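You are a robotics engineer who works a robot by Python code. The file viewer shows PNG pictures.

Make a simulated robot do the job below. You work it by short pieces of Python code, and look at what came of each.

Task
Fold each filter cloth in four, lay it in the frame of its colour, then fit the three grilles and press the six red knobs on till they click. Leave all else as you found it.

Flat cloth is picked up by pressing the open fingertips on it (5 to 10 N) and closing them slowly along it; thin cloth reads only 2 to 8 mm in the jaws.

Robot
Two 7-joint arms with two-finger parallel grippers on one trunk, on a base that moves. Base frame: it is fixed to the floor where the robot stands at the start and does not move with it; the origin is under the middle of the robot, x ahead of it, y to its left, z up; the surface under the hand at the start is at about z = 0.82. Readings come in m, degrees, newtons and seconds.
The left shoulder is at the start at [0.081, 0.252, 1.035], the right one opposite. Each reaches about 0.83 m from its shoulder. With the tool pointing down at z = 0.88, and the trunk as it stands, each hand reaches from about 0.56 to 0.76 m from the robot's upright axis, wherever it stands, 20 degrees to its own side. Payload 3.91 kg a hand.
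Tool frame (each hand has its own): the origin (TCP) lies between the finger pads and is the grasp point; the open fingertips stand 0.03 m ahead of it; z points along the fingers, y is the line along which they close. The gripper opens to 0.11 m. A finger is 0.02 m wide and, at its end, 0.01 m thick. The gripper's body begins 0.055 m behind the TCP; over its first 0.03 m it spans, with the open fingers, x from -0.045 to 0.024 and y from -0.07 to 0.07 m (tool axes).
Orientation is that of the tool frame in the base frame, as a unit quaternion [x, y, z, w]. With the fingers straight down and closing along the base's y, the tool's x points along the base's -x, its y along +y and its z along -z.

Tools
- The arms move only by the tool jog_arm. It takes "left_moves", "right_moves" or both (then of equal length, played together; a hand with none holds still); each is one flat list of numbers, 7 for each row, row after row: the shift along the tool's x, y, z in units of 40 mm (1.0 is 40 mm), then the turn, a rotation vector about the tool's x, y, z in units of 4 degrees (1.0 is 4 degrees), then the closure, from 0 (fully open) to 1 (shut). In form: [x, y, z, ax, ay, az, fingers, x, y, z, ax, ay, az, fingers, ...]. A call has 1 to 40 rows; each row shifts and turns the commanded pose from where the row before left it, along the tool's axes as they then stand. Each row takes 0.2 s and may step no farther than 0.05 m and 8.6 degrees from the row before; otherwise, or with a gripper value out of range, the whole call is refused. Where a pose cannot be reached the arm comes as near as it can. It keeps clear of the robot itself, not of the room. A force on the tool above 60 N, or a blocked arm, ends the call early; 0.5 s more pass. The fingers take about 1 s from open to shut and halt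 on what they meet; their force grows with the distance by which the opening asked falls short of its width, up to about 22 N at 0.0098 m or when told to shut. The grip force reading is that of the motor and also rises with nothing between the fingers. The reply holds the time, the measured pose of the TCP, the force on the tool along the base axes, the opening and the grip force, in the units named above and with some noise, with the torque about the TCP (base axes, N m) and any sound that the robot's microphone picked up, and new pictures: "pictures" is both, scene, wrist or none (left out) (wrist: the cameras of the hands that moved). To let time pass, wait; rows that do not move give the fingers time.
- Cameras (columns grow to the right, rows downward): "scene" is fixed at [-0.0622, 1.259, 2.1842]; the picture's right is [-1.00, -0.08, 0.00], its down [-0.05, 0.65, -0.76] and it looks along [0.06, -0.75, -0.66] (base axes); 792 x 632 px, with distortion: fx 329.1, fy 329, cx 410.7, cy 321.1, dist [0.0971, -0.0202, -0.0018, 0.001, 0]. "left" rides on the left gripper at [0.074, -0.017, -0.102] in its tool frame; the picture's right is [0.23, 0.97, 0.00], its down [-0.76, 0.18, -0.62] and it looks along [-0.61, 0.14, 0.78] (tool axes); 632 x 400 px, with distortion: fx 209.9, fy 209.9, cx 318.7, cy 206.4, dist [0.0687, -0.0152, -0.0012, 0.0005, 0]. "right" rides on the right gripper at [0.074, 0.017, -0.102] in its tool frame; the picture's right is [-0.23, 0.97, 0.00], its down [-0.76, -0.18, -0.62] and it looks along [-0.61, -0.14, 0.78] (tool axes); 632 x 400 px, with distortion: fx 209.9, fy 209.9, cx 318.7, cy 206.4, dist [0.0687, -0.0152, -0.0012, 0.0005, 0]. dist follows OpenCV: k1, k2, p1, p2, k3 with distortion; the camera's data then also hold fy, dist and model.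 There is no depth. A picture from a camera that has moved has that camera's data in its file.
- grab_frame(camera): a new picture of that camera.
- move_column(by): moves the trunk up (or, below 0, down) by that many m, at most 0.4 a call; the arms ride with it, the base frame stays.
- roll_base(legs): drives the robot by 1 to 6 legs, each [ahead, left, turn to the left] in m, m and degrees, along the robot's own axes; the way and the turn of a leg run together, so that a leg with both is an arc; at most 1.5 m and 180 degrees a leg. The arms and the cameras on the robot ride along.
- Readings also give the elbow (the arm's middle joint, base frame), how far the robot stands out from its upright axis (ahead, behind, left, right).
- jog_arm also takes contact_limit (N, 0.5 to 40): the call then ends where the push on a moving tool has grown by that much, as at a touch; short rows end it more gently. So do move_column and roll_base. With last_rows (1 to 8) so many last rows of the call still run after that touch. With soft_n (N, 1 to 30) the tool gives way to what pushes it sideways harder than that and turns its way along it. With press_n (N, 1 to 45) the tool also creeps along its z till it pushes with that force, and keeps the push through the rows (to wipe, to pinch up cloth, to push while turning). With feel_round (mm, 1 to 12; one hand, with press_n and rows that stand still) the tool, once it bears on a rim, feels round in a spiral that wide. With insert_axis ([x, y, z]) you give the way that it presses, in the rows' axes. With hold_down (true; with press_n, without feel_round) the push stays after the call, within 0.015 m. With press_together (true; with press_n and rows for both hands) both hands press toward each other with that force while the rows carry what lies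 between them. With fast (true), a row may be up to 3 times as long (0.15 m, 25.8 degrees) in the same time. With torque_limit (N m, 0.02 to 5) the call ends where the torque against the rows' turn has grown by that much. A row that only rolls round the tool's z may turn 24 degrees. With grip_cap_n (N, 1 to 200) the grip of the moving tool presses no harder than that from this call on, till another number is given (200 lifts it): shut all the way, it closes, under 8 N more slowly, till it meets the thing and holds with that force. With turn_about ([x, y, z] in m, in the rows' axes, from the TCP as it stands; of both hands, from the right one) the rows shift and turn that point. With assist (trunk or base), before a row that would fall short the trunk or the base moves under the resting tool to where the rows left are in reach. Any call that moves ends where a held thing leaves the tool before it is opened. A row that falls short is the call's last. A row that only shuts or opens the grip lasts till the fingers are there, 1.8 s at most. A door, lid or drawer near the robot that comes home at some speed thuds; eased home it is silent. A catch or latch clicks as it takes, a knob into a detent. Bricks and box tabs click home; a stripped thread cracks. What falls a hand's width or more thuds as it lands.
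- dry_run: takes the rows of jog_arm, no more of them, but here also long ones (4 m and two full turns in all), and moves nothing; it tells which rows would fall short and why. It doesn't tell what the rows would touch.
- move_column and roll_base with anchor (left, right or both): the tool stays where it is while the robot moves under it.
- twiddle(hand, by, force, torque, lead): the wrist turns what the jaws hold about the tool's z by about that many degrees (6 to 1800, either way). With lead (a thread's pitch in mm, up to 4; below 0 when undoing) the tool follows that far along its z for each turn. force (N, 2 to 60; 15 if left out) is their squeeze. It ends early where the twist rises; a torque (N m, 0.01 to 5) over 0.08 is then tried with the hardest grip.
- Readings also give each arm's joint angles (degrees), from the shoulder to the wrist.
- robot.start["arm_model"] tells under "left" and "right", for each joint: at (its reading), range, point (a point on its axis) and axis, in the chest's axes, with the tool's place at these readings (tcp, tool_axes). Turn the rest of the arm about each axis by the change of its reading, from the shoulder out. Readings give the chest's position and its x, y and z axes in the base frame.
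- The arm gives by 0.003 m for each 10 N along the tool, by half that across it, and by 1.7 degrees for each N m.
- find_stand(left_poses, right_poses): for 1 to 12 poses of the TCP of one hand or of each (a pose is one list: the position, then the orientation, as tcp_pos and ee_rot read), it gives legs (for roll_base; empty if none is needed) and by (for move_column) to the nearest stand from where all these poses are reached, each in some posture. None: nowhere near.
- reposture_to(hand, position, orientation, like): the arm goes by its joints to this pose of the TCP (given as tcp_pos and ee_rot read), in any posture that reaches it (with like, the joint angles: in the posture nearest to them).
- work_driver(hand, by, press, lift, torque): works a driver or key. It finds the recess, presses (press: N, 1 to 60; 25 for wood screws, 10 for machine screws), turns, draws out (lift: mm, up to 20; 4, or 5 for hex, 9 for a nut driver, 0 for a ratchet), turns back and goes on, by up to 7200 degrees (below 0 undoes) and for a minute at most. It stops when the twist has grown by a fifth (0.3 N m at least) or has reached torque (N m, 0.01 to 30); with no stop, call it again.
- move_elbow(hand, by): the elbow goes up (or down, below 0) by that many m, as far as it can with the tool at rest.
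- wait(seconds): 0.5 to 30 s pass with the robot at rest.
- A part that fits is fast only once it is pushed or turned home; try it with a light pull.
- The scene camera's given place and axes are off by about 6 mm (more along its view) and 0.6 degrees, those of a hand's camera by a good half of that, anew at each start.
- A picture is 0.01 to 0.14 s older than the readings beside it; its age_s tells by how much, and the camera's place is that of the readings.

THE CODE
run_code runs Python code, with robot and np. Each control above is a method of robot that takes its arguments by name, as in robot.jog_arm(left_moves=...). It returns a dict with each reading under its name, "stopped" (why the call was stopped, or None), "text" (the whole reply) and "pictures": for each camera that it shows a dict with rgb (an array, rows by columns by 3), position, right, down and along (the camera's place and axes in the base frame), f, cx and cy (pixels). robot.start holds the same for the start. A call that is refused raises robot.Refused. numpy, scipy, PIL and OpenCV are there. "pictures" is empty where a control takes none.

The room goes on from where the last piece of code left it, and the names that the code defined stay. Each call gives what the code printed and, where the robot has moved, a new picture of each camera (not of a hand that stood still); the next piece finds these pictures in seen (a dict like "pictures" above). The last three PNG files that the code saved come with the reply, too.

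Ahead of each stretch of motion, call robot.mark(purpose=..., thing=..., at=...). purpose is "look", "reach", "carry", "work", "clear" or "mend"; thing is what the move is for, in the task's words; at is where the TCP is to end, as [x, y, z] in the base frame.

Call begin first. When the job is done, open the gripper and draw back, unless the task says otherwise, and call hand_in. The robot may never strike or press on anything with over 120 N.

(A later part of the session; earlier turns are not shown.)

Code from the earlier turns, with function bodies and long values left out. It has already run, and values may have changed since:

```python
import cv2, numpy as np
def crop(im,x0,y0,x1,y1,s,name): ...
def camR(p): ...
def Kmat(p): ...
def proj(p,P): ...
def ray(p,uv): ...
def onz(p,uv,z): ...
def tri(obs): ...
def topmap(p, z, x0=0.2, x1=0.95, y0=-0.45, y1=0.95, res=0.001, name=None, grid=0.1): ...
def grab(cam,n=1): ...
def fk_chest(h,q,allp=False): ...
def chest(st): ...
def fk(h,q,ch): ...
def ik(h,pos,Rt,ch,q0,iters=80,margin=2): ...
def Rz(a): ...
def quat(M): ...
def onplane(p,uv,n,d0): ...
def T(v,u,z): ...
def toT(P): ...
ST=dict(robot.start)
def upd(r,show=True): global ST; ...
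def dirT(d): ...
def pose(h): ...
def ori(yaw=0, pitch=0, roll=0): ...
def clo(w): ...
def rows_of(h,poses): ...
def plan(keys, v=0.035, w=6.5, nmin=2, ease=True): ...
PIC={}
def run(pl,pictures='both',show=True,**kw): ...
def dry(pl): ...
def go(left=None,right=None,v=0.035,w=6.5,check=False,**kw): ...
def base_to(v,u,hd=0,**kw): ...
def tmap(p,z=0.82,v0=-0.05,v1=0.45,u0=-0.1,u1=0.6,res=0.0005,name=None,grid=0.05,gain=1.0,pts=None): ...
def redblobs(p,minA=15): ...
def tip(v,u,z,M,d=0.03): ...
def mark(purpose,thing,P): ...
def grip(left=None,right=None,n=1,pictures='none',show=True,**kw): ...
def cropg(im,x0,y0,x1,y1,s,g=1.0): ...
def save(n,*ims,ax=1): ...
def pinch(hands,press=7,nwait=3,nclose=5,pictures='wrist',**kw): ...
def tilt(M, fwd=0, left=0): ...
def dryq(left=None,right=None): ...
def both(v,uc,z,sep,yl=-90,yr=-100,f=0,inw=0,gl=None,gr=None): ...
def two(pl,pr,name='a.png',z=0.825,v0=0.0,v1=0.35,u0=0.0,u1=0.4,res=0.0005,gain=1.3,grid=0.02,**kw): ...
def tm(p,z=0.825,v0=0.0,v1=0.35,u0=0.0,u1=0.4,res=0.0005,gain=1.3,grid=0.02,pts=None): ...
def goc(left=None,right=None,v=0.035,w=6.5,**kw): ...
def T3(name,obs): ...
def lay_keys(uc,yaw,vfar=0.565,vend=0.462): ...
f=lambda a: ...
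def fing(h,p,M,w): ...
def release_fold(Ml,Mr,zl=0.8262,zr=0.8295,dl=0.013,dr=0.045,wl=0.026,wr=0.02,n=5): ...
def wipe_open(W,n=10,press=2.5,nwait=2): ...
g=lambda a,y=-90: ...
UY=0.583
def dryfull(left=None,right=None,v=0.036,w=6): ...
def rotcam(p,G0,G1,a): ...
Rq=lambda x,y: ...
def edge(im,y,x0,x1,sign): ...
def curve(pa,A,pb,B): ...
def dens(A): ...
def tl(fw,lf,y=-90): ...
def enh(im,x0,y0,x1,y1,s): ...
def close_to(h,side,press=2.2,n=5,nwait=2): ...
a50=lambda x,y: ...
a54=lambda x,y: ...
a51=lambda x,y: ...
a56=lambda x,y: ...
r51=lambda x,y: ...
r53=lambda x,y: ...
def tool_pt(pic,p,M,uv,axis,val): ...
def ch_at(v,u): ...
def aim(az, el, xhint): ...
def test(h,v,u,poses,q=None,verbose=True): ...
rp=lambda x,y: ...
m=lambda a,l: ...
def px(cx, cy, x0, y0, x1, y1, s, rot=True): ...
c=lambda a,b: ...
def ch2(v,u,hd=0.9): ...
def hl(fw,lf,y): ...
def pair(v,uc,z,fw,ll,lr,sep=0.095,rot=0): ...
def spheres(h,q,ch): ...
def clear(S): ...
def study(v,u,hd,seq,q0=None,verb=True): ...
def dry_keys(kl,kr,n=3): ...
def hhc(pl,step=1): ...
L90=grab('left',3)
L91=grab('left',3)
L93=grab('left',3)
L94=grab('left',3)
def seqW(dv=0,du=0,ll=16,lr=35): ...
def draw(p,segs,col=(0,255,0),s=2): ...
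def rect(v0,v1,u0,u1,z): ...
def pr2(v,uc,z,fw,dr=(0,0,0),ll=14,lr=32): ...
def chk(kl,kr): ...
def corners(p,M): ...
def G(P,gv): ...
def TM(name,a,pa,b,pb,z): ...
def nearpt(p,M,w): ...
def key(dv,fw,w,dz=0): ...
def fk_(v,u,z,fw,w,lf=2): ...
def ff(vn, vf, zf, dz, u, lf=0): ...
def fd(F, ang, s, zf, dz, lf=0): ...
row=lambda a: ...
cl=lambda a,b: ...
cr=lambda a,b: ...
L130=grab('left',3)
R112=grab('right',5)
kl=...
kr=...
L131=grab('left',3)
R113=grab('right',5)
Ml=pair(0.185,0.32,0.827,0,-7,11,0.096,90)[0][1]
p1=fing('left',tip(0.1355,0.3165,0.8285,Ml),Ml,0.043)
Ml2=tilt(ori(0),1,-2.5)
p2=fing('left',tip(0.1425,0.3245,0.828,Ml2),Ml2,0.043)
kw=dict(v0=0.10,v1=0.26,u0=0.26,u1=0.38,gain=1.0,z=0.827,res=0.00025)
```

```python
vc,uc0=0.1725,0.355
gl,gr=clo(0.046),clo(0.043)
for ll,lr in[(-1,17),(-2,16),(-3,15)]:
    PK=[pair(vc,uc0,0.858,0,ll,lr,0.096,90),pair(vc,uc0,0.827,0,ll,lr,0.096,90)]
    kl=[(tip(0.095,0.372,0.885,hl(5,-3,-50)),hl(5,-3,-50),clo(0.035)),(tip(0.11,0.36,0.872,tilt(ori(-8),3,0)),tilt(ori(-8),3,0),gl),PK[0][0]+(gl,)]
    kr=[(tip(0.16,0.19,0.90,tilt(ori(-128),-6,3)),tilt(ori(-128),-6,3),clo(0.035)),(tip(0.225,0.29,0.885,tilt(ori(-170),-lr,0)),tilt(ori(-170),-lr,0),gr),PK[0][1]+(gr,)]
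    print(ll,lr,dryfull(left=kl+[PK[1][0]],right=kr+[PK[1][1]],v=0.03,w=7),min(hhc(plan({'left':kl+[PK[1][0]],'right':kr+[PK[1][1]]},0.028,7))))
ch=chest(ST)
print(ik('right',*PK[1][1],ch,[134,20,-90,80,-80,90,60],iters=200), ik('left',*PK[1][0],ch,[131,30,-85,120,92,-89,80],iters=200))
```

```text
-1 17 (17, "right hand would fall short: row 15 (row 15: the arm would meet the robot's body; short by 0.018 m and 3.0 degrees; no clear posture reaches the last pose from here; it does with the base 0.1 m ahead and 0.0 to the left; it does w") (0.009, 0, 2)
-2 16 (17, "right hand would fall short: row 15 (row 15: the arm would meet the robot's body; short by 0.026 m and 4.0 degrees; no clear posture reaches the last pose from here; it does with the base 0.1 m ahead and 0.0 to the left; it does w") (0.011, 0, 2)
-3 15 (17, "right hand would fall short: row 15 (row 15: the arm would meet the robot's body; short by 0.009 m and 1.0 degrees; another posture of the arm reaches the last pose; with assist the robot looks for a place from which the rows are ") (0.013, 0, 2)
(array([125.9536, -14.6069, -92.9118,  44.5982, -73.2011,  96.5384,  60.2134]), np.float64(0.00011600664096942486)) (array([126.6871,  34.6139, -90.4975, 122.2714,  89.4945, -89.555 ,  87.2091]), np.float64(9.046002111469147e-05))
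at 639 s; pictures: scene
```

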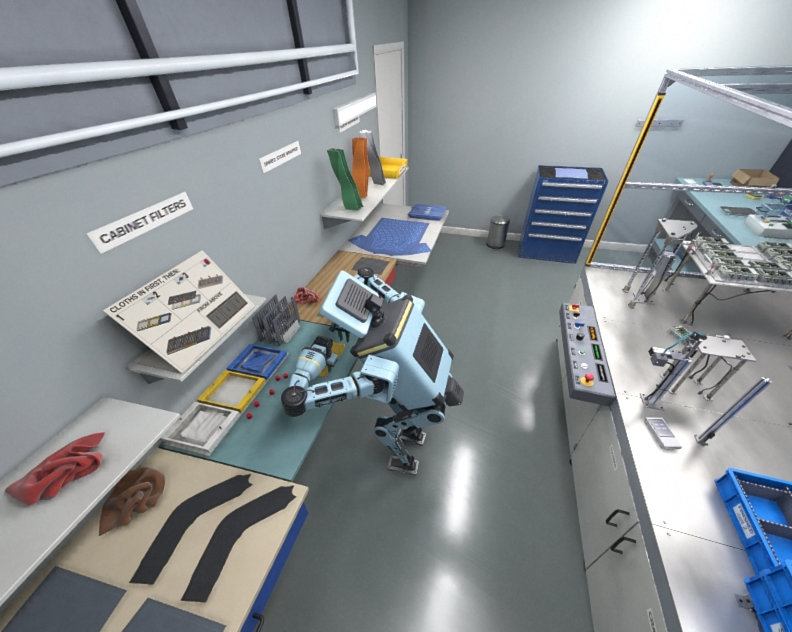

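```python
q0={'left':[127,35,-90,122,89,-89,87],'right':[126,-5,-92,60,-73,96,60]}
print('white as done'); study(-0.30,0.237,0.8,[(0.185,0.32,0.827,0,-7,11,0.096,90),(0.183,0.315,0.83,0,0,20,0.088,90)],q0)
for ub in(0.237,0.29,0.32,0.35):
    print(ub); study(-0.30,ub,0.8,[(vc,uc0,0.827,0,-1,17,0.096,90),(vc,uc0,0.827,0,-2,14,0.096,90)],q0)
```

```text
white as done
(0.185, 0.32, 0.827, 0)  l [127  28 -91 120  86 -89  91] e0.000 el[0.09 0.63 1.05] (0.072, 'bench9') r [127  -6 -93  57 -76  93  64] e0.000 el[0.11 0.06 1.05] (0.072, 'bench10') hh 0.022
(0.183, 0.315, 0.83, 0)  l [127  27 -90 114  93 -90  86] e0.000 el[0.09 0.62 1.05] (0.075, 'bench9') r [125  -9 -92  47 -71 100  58] e0.000 el[0.11 0.08 1.04] (0.072, 'bench9') hh 0.009
0.237
(0.1725, 0.355, 0.827, 0)  l [126  34 -90 121  91 -90  86] e0.000 el[0.07 0.66 1.05] (0.072, 'bench9') r [125 -16 -93  42 -72  98  59] e0.000 el[0.1  0.11 1.04] (0.07, 'bench9') hh 0.012
(0.1725, 0.355, 0.827, 0)  l [127  35 -90 122  90 -90  87] e0.000 el[0.07 0.66 1.05] (0.072, 'bench9') r [126 -14 -93  47 -74  96  62] e0.000 el[0.1  0.1  1.04] (0.071, 'bench9') hh 0.012
0.29
(0.1725, 0.355, 0.827, 0)  l [126  25 -90 116  91 -90  91] e0.000 el[0.09 0.66 1.05] (0.072, 'bench9') r [126  -4 -92  58 -72  97  63] e0.000 el[0.11 0.1  1.04] (0.07, 'bench9') hh 0.019
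(0.1725, 0.355, 0.827, 0)  l [127  25 -90 117  91 -90  91] e0.000 el[0.09 0.66 1.05] (0.072, 'bench9') r [126  -3 -93  62 -74  95  65] e0.000 el[0.11 0.09 1.05] (0.071, 'bench9') hh 0.018
0.32
(0.1725, 0.355, 0.827, 0)  l [126  20 -90 112  91 -90  92] e0.000 el[0.1  0.66 1.05] (0.072, 'bench9') r [126   2 -92  64 -72  96  63] e0.000 el[0.12 0.1  1.04] (0.07, 'bench9') hh 0.021
(0.1725, 0.355, 0.827, 0)  l [127  20 -90 113  91 -90  93] e0.000 el[0.1  0.66 1.05] (0.072, 'bench9') r [126   3 -93  68 -74  94  66] e0.000 el[0.12 0.09 1.05] (0.071, 'bench9') hh 0.019
0.35
(0.1725, 0.355, 0.827, 0)  l [126  14 -90 108  91 -90  93] e0.000 el[0.11 0.66 1.05] (0.072, 'bench9') r [126   7 -92  69 -72  96  64] e0.000 el[0.12 0.1  1.04] (0.07, 'bench9') hh 0.021
(0.1725, 0.355, 0.827, 0)  l [127  14 -90 109  91 -90  94] e0.000 el[0.11 0.66 1.05] (0.072, 'bench9') r [127   8 -93  73 -74  94  66] e0.000 el[0.12 0.09 1.05] (0.071, 'bench9') hh 0.019
at 639 s; pictures: none, as the robot has not moved
```

```python
ll,lr=-1,16
PK=[pair(vc,uc0,0.858,0,ll,lr,0.096,90),pair(vc,uc0,0.827,0,ll,lr,0.096,90)]
mark('reach','yellow filter cloth, end for the second fold',PK[1][0][0])
r=base_to(-0.298,0.32,hd=0.8,anchor='left')
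kl=[(tip(0.098,0.372,0.878,hl(5,-3,-50)),hl(5,-3,-50),clo(0.035)),(tip(0.11,0.36,0.87,tilt(ori(-8),3,0)),tilt(ori(-8),3,0),gl),PK[0][0]+(gl,)]
kr=[(tip(0.17,0.24,0.895,tilt(ori(-128),-6,3)),tilt(ori(-128),-6,3),clo(0.035)),(tip(0.228,0.30,0.882,tilt(ori(-170),-lr,0)),tilt(ori(-170),-lr,0),gr),PK[0][1]+(gr,)]
t=dryfull(left=kl+[PK[1][0]],right=kr+[PK[1][1]],v=0.03,w=7); print(t,hhc(plan({'left':kl+[PK[1][0]],'right':kr+[PK[1][1]]},0.028,7),2))
if t[1].startswith('every'):
    r=goc(left=kl,right=kr,v=0.028,w=7)
    L132=grab('left',3);R114=grab('right',5)
    pts=fing('left',*PK[1][0],0.046)+fing('right',*PK[1][1],0.043)
    two(L132,R114,v0=0.08,v1=0.26,u0=0.28,u1=0.42,gain=1.0,z=0.827,res=0.00025,pts=pts)
```

```text
t 641.7 stopped: None
  left vuz [0.0894 0.3784 0.9043] zdir [ 0.15 -0.09 -0.99] F [-0.8, -0.5, -0.5] open 0.0258 gf 0.0 q [132  27 -86 128  91 -88  11]
  right vuz [0.0959 0.2321 0.9099] zdir [ 0.    0.05 -1.  ] F [0.4, 0.1, 0.1] open 0.0286 gf 0.1 q [140  34 -93 125 -77  84   1]
base [-0.2973  0.3256  0.    ] 0.3000000000000007
(17, 'every row is in reach') [(0.023, 8, 12), (0.032, 9, 12), (0.055, 9, 12), (0.055, 10, 10), (0.054, 10, 10), (0.059, 10, 10), (0.06, 10, 10), (0.017, 0, 2), (0.018, 0, 2)]
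t 645.2 stopped: None
  left vuz [0.124  0.3558 0.8878] zdir [ 0.01 -0.   -1.  ] F [-0.3, -0.1, -0.3] open 0.0459 gf 0.1 q [132  20 -90 112  97 -89  92]
  right vuz [0.2287 0.356  0.8866] zdir [-0.28 -0.   -0.96] F [0.6, 0.0, 0.0] open 0.0422 gf 0.1 q [ 136    1 -104   65  -59   91   62]
  | left joints allow a turn about the tool's z of: [260.0, -80.0]
  | right joints allow a turn about the tool's z of: [130.0, -240.0]
at 645 s; pictures: scene, right, left, a.png
```

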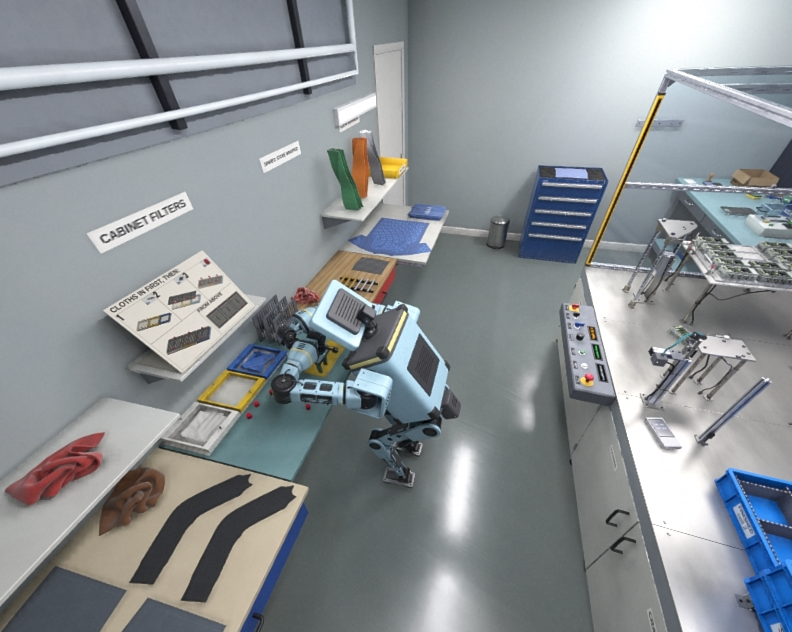

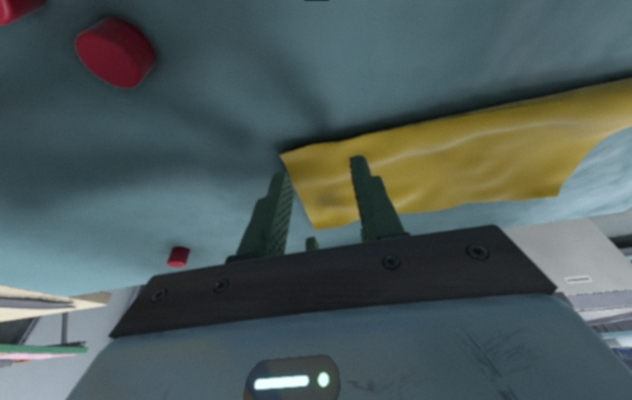

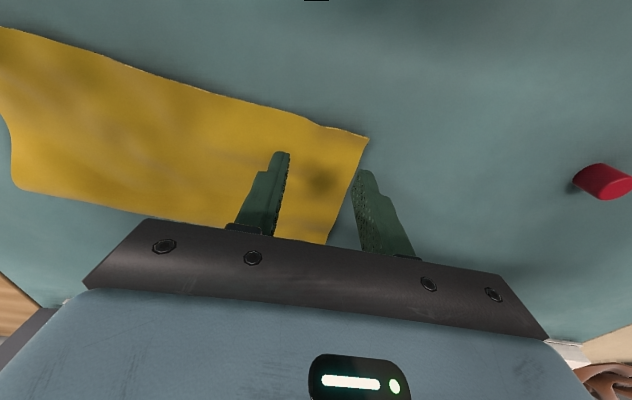

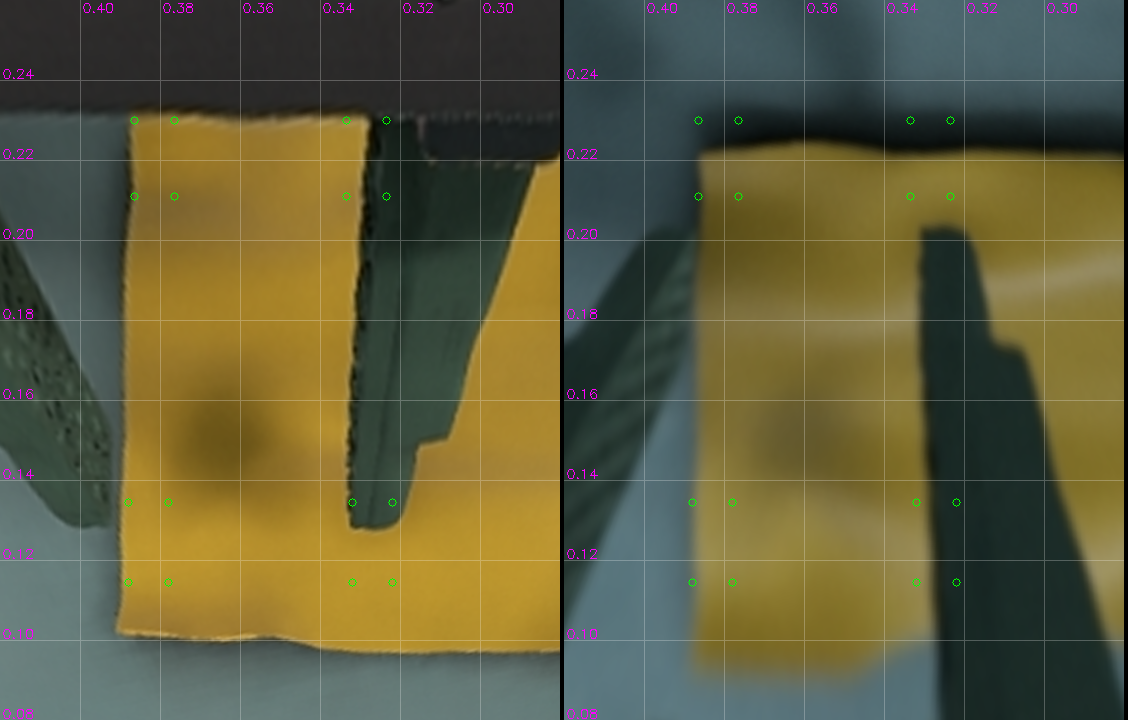

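```python
Ml=PK[1][0][1]; Mr=PK[1][1][1]
Pl=tip(0.118,0.354,0.846,Ml); Pr=tip(0.216,0.3535,0.831,Mr)
mark('reach','yellow filter cloth, end for the second fold',Pr)
r=goc(left=[(Pl,Ml,gl)],right=[(Pr,Mr,gr)],v=0.016,pictures='none',show=False)
r=pinch(['right'],press=5.0,nwait=3,nclose=7)
L133=grab('left',3);R115=grab('right',4)
pts=fing('left',tip(0.118,0.354,0.827,Ml),Ml,0.046)
two(L133,R115,v0=0.08,v1=0.26,u0=0.28,u1=0.42,gain=1.0,z=0.827,res=0.00025,pts=pts)
save('b.png',np.rot90(cropg(L133['rgb'],220,60,440,250,3.5,1.0),2),np.rot90(cropg(R115['rgb'],220,60,440,250,3.5,1.0),2))
```

```text
t 654.8 stopped: None
  left vuz [0.117  0.3541 0.8763] zdir [ 0.02 -0.   -1.  ] F [-0.5, 0.0, -0.1] open 0.0459 gf 0.1 q [131  20 -91 114  96 -88  94]
  right vuz [0.2234 0.3531 0.8569] zdir [-0.27  0.01 -0.96] F [0.1, 0.0, 4.7] open 0.0037 gf 7.9 q [ 134    2 -105   68  -61   88   63]
  | right joints allow a turn about the tool's z of: [120.0, -240.0]
at 655 s; pictures: scene, right, left, a.png, b.png
```

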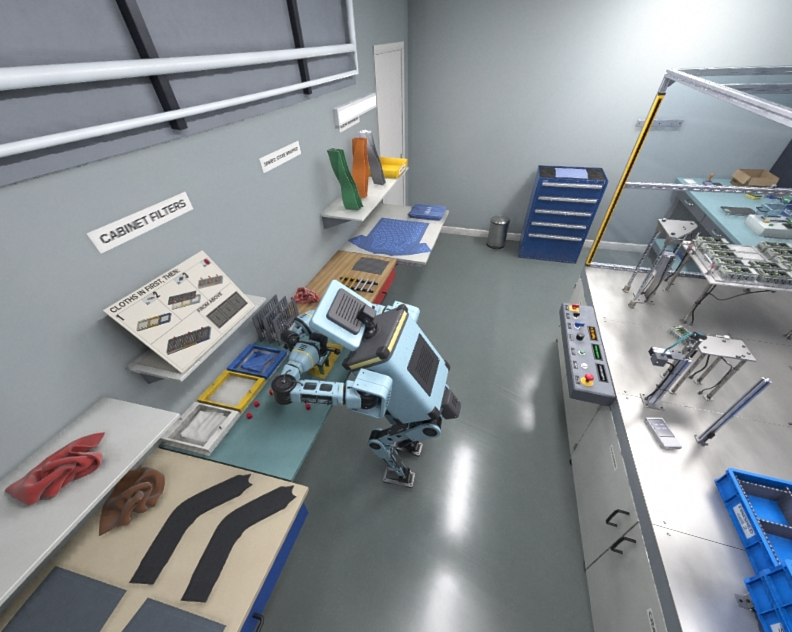

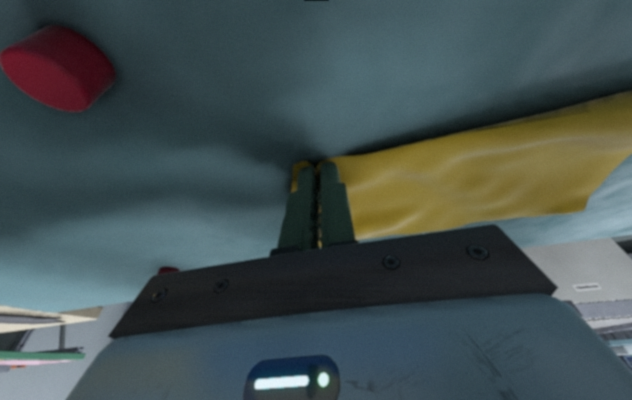

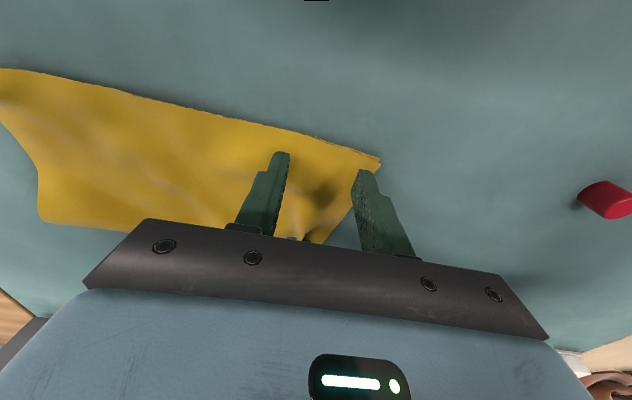

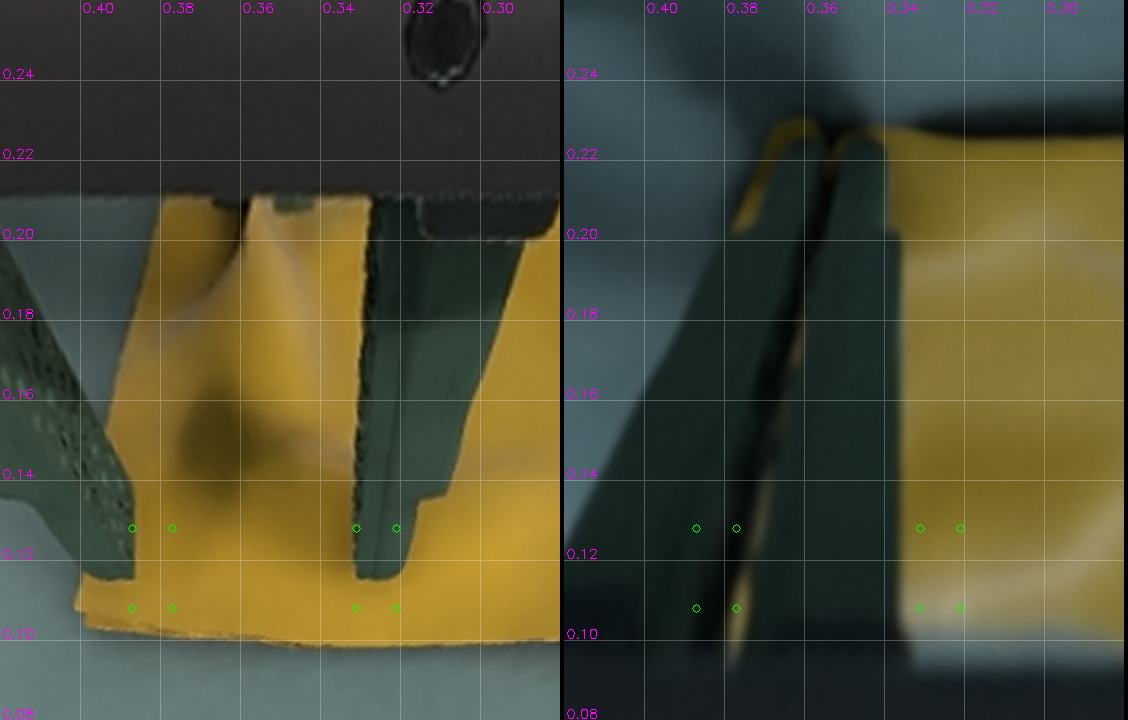

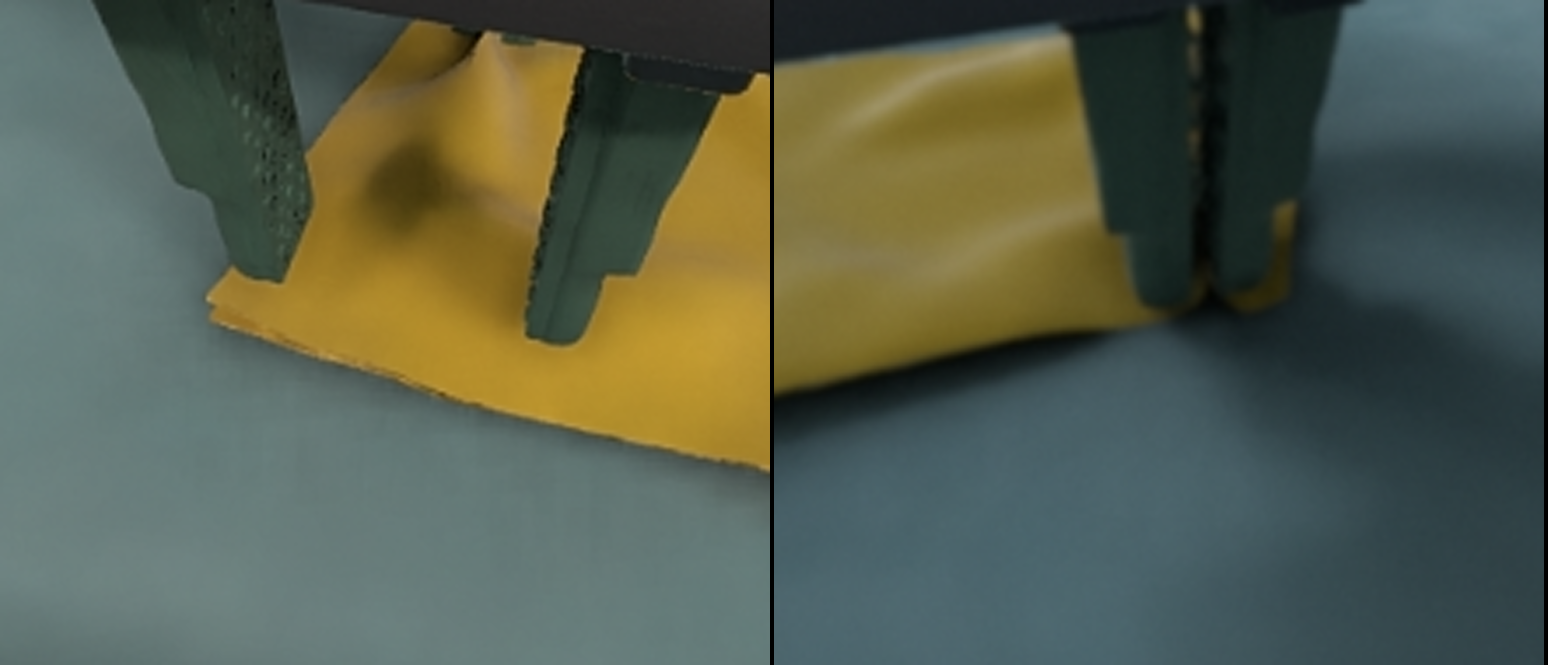

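```python
Ml=tilt(ori(-3),0.5,0)
Pl=tip(0.1195,0.3625,0.8285,Ml)
mark('reach','yellow filter cloth, end for the second fold',Pl)
r=goc(left=[(tip(0.119,0.362,0.838,Ml),Ml,gl),(Pl,Ml,gl)],v=0.012,pictures='wrist',show=False)
a=np.rot90(cropg(PIC['left']['rgb'],220,60,440,250,3.5,1.0),2)
r=pinch(['left'],press=8.0,nwait=3,nclose=9)
L134=grab('left',3)
save('b.png',a,np.rot90(cropg(L134['rgb'],220,60,440,250,3.5,1.0),2))
save('a.png',np.rot90(cropg(L134['rgb'],280,115,380,200,9,1.0),2))
```

```text
t 660.4 stopped: None
  left vuz [0.1193 0.362  0.8559] zdir [ 0.02  0.   -1.  ] F [-0.1, -0.4, 8.1] open 0.0099 gf 21.6 q [129  21 -92 115  93 -88  90]
  right vuz [0.2231 0.3531 0.8569] zdir [-0.27  0.01 -0.96] F [0.4, -0.2, 3.9] open 0.0037 gf 6.9 q [ 134    2 -105   68  -61   87   63]
  | left joints allow a turn about the tool's z of: [260.0, -80.0]
at 660 s; pictures: scene, left, b.png, a.png
```

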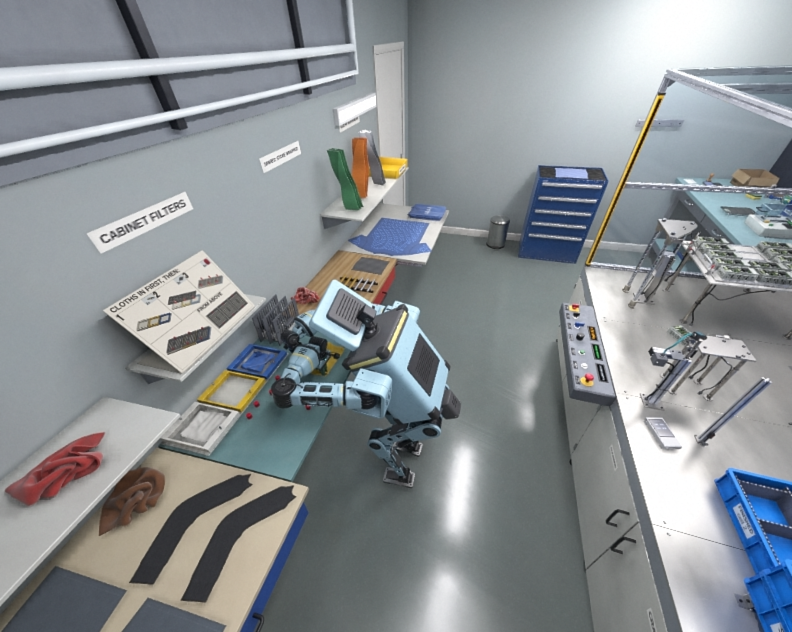

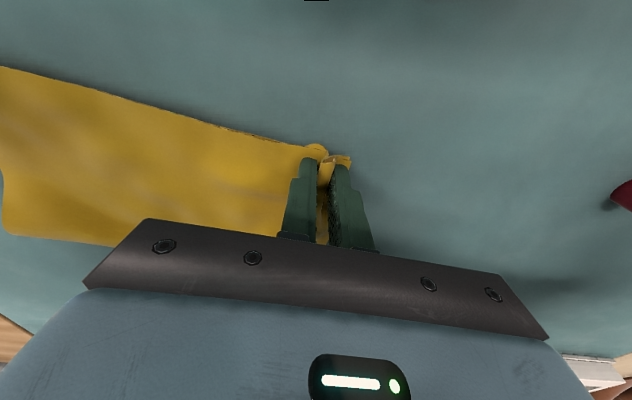

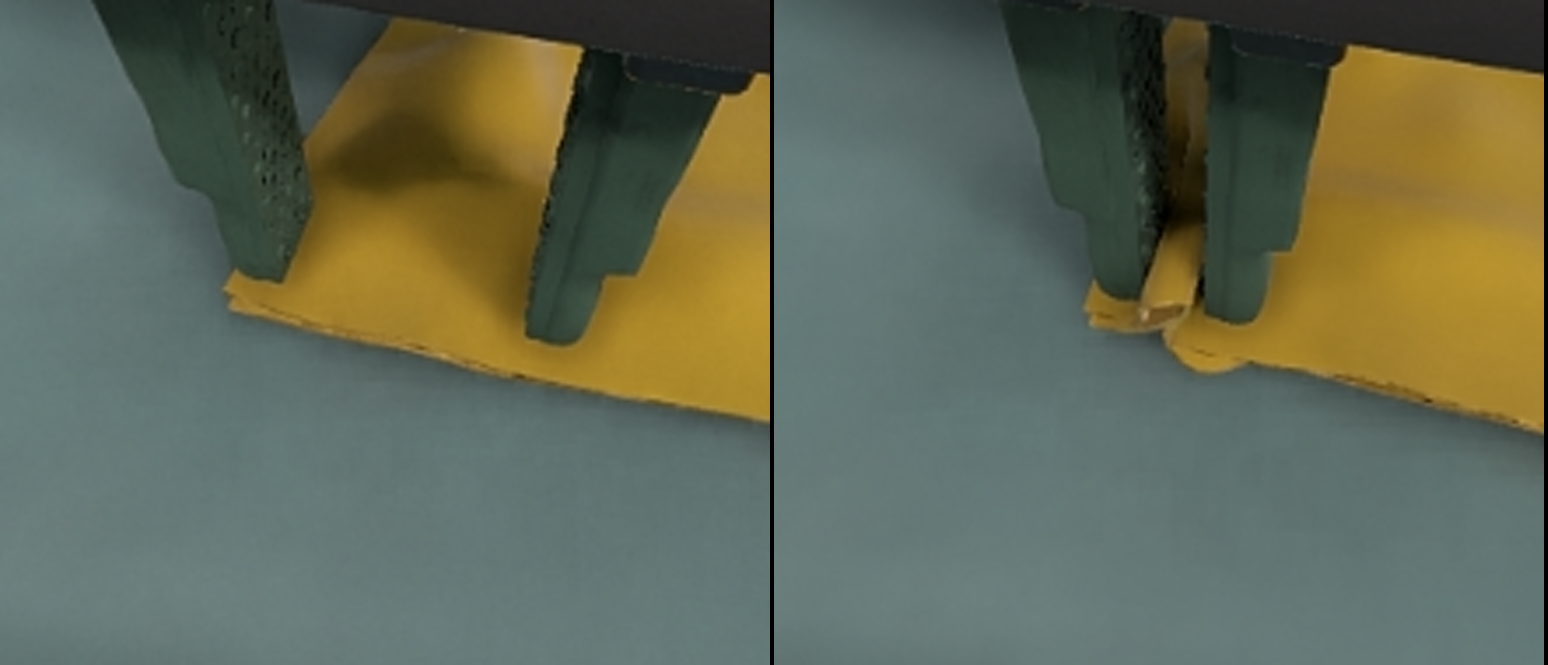

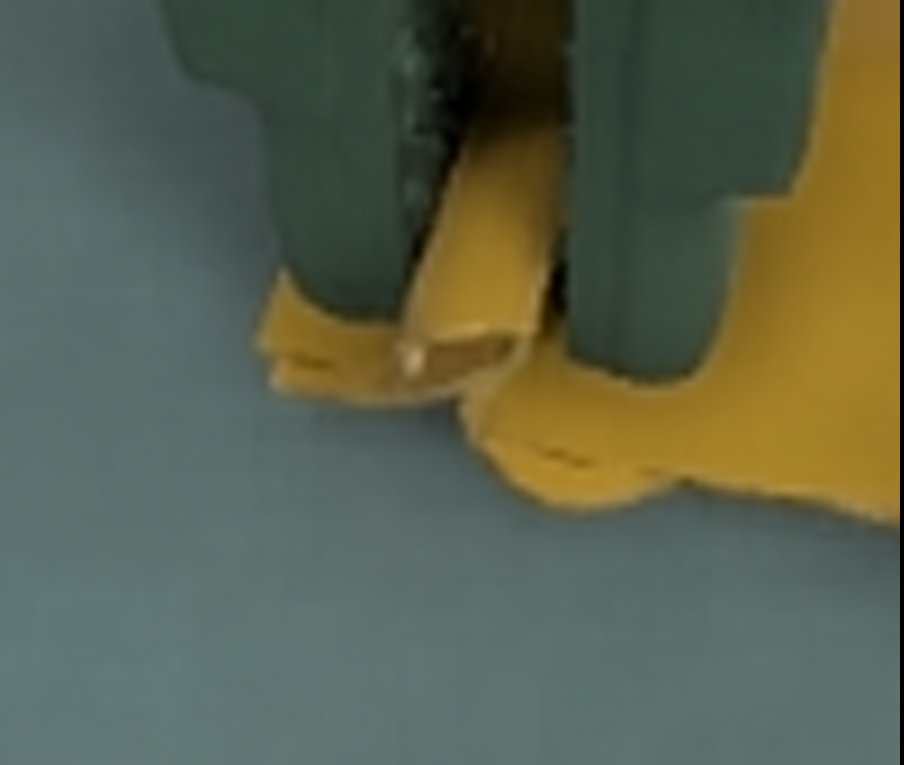

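```python
pl0,Ml=pose('left'); pr0,Mr=pose('right')
tl0=toT(pl0+0.03*Ml[:,2]); tr0=toT(pr0+0.03*Mr[:,2]); sep=float(np.linalg.norm((tl0-tr0)[:2]))-0.001; vc=(tl0[0]+tr0[0])/2; print(tl0,tr0,sep,vc)
up=np.array([0,0,0.002])
K1=pair(vc,0.343,0.872,0,-6,13,sep,90)
mark('work','yellow filter cloth, second fold',K1[0][0])
r=goc(left=[(pl0+up,Ml),(pl0+2*up,Ml),K1[0]],right=[(pr0+up,Mr),(pr0+2*up,Mr),K1[1]],v=[0.0015,0.002,0.014])
L135=grab('left',3);R116=grab('right',4)
save('b.png',np.rot90(cropg(L135['rgb'],120,40,420,250,3.2,1.0),2),np.rot90(cropg(R116['rgb'],220,40,520,250,3.2,1.1),2))
```

```text
[0.1198 0.3621 0.8259] [0.215  0.3533 0.828 ] 0.09462646704100212 0.16740035403971484
t 662.5 stopped: None
  left vuz [0.1179 0.3433 0.8981] zdir [ 0.1  0.  -1. ] F [-0.3, -0.3, -0.5] open 0.0095 gf 21.5 q [133  18 -89 114  94 -90  96]
  right vuz [0.2214 0.3431 0.8993] zdir [-0.23 -0.01 -0.97] F [0.6, -0.2, -0.2] open 0.0037 gf 6.9 q [ 139    4 -103   72  -60   90   65]
  | left joints allow a turn about the tool's z of: [260.0, -70.0]
  | right joints allow a turn about the tool's z of: [130.0, -240.0]
at 663 s; pictures: scene, right, left, b.png
```

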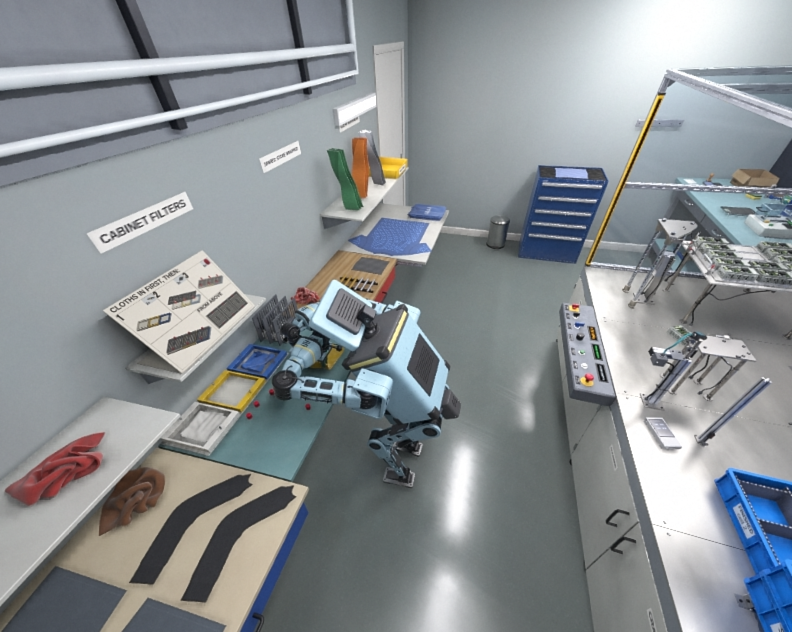

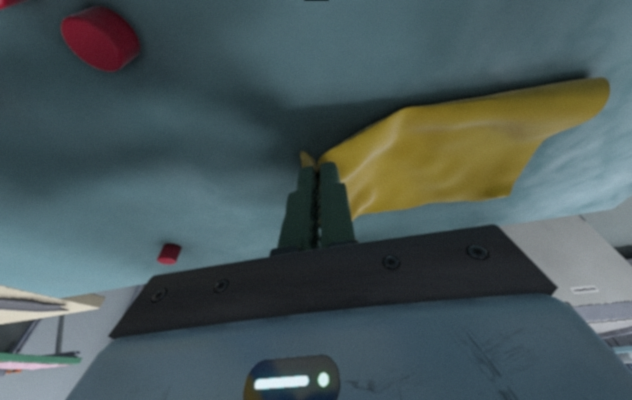

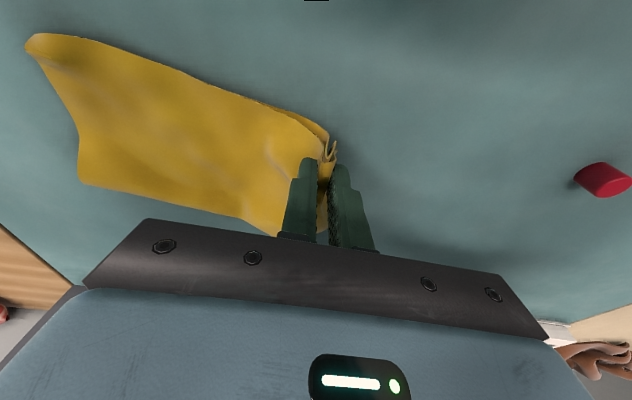

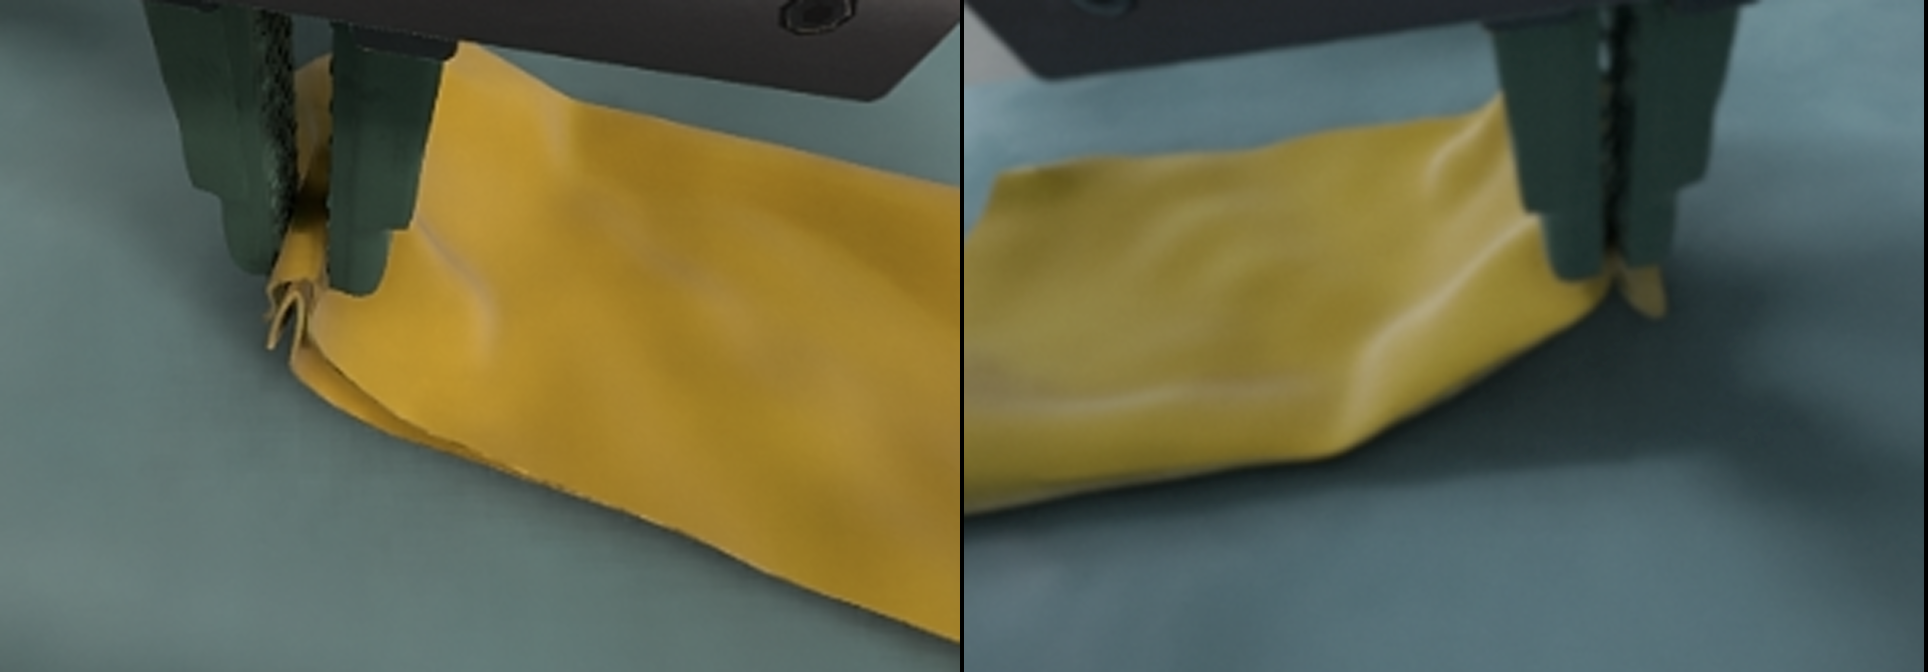

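```python
sep=0.094
LF=[pair(0.175,0.30,0.955,0,-9,12,sep,80),pair(0.195,0.285,1.035,16,-10,12,sep,46),pair(0.215,0.305,1.09,38,-9,12,sep,14),pair(0.22,0.326,1.112,54,-10,10,sep,0)]
kl=[p[0] for p in LF]; kr=[p[1] for p in LF]
print(hhc(plan({'left':kl,'right':kr},0.04,8),2)); print(dryfull(left=kl,right=kr,v=0.024,w=5.5)); print(chk(kl,kr))
SEQ=[(0.36,1.112,54),(0.42,1.105,68),(0.49,1.085,72),(0.555,1.06,70),(0.556,1.035,66),(0.525,0.998,58),(0.48,0.957,48),(0.437,0.922,38),(0.462,0.915,33),(0.492,0.892,26),(0.51,0.868,20),(0.518,0.848,15)]
q0={'left':[140,30,-80,100,70,-90,10],'right':[140,30,-80,100,-70,90,170]}
print(study(-0.16,UY,0.8,[(v,UY,z,fw,-10,10,sep,0) for v,z,fw in SEQ],{'left':[140,30,-80,100,70,-90,10],'right':[140,30,-80,100,-70,90,160]}))
```

```text
[(0.03, 0, 2), (0.04, 9, 10), (0.041, 9, 10), (0.043, 9, 10), (0.04, 9, 10), (0.036, 9, 10), (0.04, 9, 10), (0.041, 9, 10), (0.039, 9, 10)]
(24, "left hand would fall short: row 18, 19, 20, 21, 22, 23 (row 18: the arm would meet the robot's body; short by 0.008 m and 5.0 degrees; another posture of the arm reaches the last pose; with assist the robot looks for a place from ")
((0.128, 'bench10'), (0.077, 'shelf0'), 0.029)
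(0.36, 0.583, 1.112, 54)  l [150  28 -77 119  69 -90  -4] e0.000 el[0.19 0.97 1.17] (0.057, 'shelf9') r [ 134   23  -59  120 -121  107  169] e0.000 el[0.24 0.23 1.1 ] (0.057, 'shelf10') hh 0.039
(0.42, 0.583, 1.105, 68)  l [146  29 -84 119  47 -83  -4] e0.000 el[0.2  0.97 1.15] (0.023, 'shelf9') r [ 130   26  -66  120 -141   96  165] e0.000 el[0.24 0.21 1.07] (0.023, 'shelf10') hh 0.039
(0.49, 0.583, 1.085, 72)  l [141  28 -88 110  37 -73  -7] e0.000 el[0.21 0.97 1.12] (0.018, 'shelf9') r [ 125   27  -70  111 -150   83  161] e0.000 el[0.24 0.21 1.05] (0.018, 'shelf10') hh 0.039
(0.555, 0.583, 1.06, 70)  l [137  24 -90  96  37 -64 -12] e0.000 el[0.22 0.95 1.1 ] (0.03, 'shelf0') r [ 123   24  -72   97 -150   73  157] e0.000 el[0.24 0.23 1.04] (0.03, 'shelf0') hh 0.039
(0.556, 0.583, 1.035, 66)  l [136  24 -90  95  40 -64 -13] e0.000 el[0.23 0.95 1.1 ] (0.037, 'shelf0') r [ 122   24  -72   96 -148   73  156] e0.000 el[0.24 0.23 1.03] (0.037, 'shelf0') hh 0.039
(0.525, 0.583, 0.998, 58)  l [135  25 -90  99  47 -68 -12] e0.000 el[0.22 0.95 1.09] (0.052, 'lshelf5') r [ 121   25  -72  101 -142   79  158] e0.000 el[0.24 0.22 1.02] (0.053, 'shelf0') hh 0.039
(0.48, 0.583, 0.957, 48)  l [134  27 -90 105  55 -72 -11] e0.000 el[0.22 0.96 1.09] (0.061, 'lshelf4') r [ 118   26  -71  106 -134   85  161] e0.000 el[0.24 0.21 1.01] (0.074, 'shelf0') hh 0.039
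(0.437, 0.583, 0.922, 38)  l [133  28 -89 108  63 -76  -9] e0.000 el[0.22 0.97 1.08] (0.067, 'lshelf6') r [ 116   26  -70  110 -127   90  163] e0.000 el[0.24 0.21 1.  ] (0.09, 'shelf0') hh 0.039
(0.462, 0.583, 0.915, 33)  l [132  25 -89  99  69 -74 -16] e0.000 el[0.23 0.95 1.08] (0.063, 'lshelf5') r [ 117   24  -69  101 -122   89  158] e0.000 el[0.24 0.22 1.  ] (0.067, 'shelf0') hh 0.039
(0.492, 0.583, 0.892, 26)  l [130  21 -89  86  76 -73 -26] e0.000 el[0.24 0.93 1.06] (0.065, 'shelf2') r [ 116   21  -69   88 -117   87  151] e0.000 el[0.25 0.24 1.  ] (0.068, 'shelf0') hh 0.039
(0.51, 0.583, 0.868, 20)  l [128  17 -89  75  81 -74 -34] e0.000 el[0.24 0.91 1.05] (0.072, 'shelf2') r [ 116   17  -69   77 -113   86  145] e0.000 el[0.25 0.26 1.  ] (0.074, 'wall10') hh 0.039
(0.518, 0.583, 0.848, 15)  l [126  14 -88  66  85 -75 -39] e0.000 el[0.25 0.89 1.04] (0.056, 'wall9') r [ 115   14  -70   69 -110   87  140] e0.000 el[0.25 0.28 0.99] (0.056, 'wall10') hh 0.039
(np.float64(0.0), 0.018)
at 667 s; pictures: scene
```

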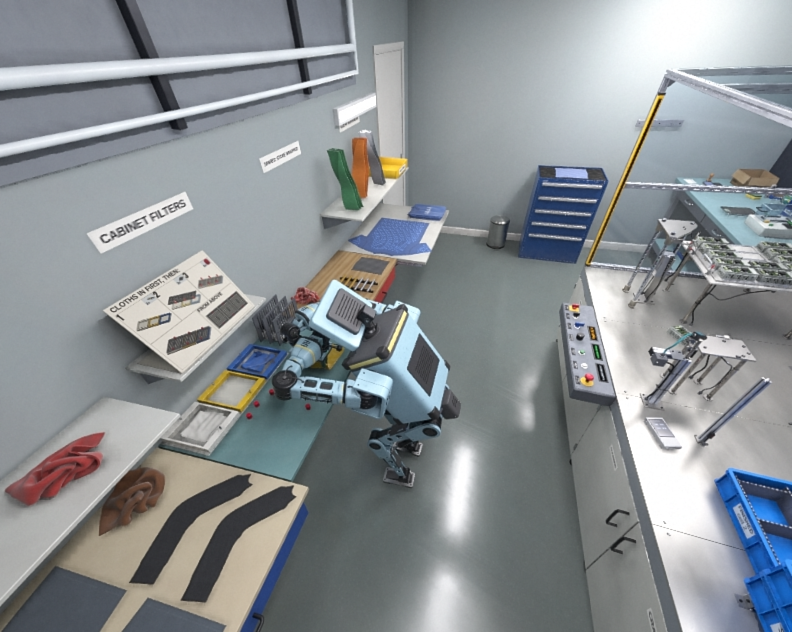

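```python
for v1,fw1,l1 in[(0.24,56,10),(0.255,58,10),(0.27,60,10),(0.255,58,13),(0.28,60,13)]:
    LF=[pair(0.175,0.30,0.955,0,-9,12,sep,80),pair(0.205,0.285,1.035,16,-10,12,sep,46),pair(v1-0.015,0.305,1.088,40,-l1,l1+2,sep,14),pair(v1,0.326,1.108,fw1,-l1,l1,sep,0)]
    kl=[p[0] for p in LF]; kr=[p[1] for p in LF]
    t=dryfull(left=kl,right=kr,v=0.024,w=5.5); print(v1,fw1,l1,t[1][:130])
    if t[1].startswith('every'): break
print(chk(kl,kr))
```

```text
0.24 56 10 every row is in reach
((0.128, 'bench10'), (0.077, 'shelf0'), 0.029)
at 671 s; pictures: scene
```

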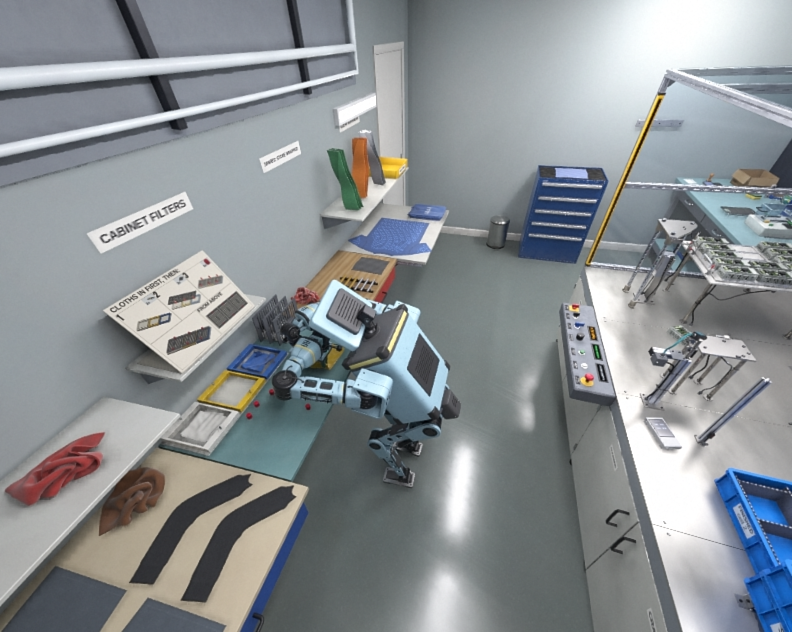

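```python
v1,fw1,l1=0.246,57,10
LF=[pair(0.175,0.30,0.955,0,-9,12,sep,80),pair(0.205,0.285,1.035,16,-10,12,sep,46),pair(v1-0.015,0.305,1.088,40,-l1,l1+2,sep,14),pair(v1,0.326,1.108,fw1,-l1,l1,sep,0)]
kl=[p[0] for p in LF]; kr=[p[1] for p in LF]
mark('carry','yellow filter cloth',kl[-1][0])
r=goc(left=kl,right=kr,v=0.024,w=5.5)
L136=grab('left',2);R117=grab('right',3)
save('a.png',np.rot90(cropg(L136['rgb'],100,0,400,260,3,1.0),2),np.rot90(cropg(R117['rgb'],250,0,600,260,3,1.0),2))
```

```text
t 676.1 stopped: None
  left vuz [0.2197 0.379  1.1239] zdir [ 0.83 -0.17 -0.54] F [-0.1, -1.0, -1.0] open 0.0031 gf 6.3 q [151  29 -81 119  65 -86  -4]
  right vuz [0.2207 0.2733 1.1236] zdir [ 0.83  0.18 -0.53] F [0.1, 0.2, 0.4] open 0.0034 gf 6.3 q [ 142   28  -72  119 -120   94  172]
  | left joints allow a turn about the tool's z of: [170.0, -190.0]
  | right joints allow a turn about the tool's z of: [10.0, -350.0]
at 676 s; pictures: scene, right, left, a.png
```

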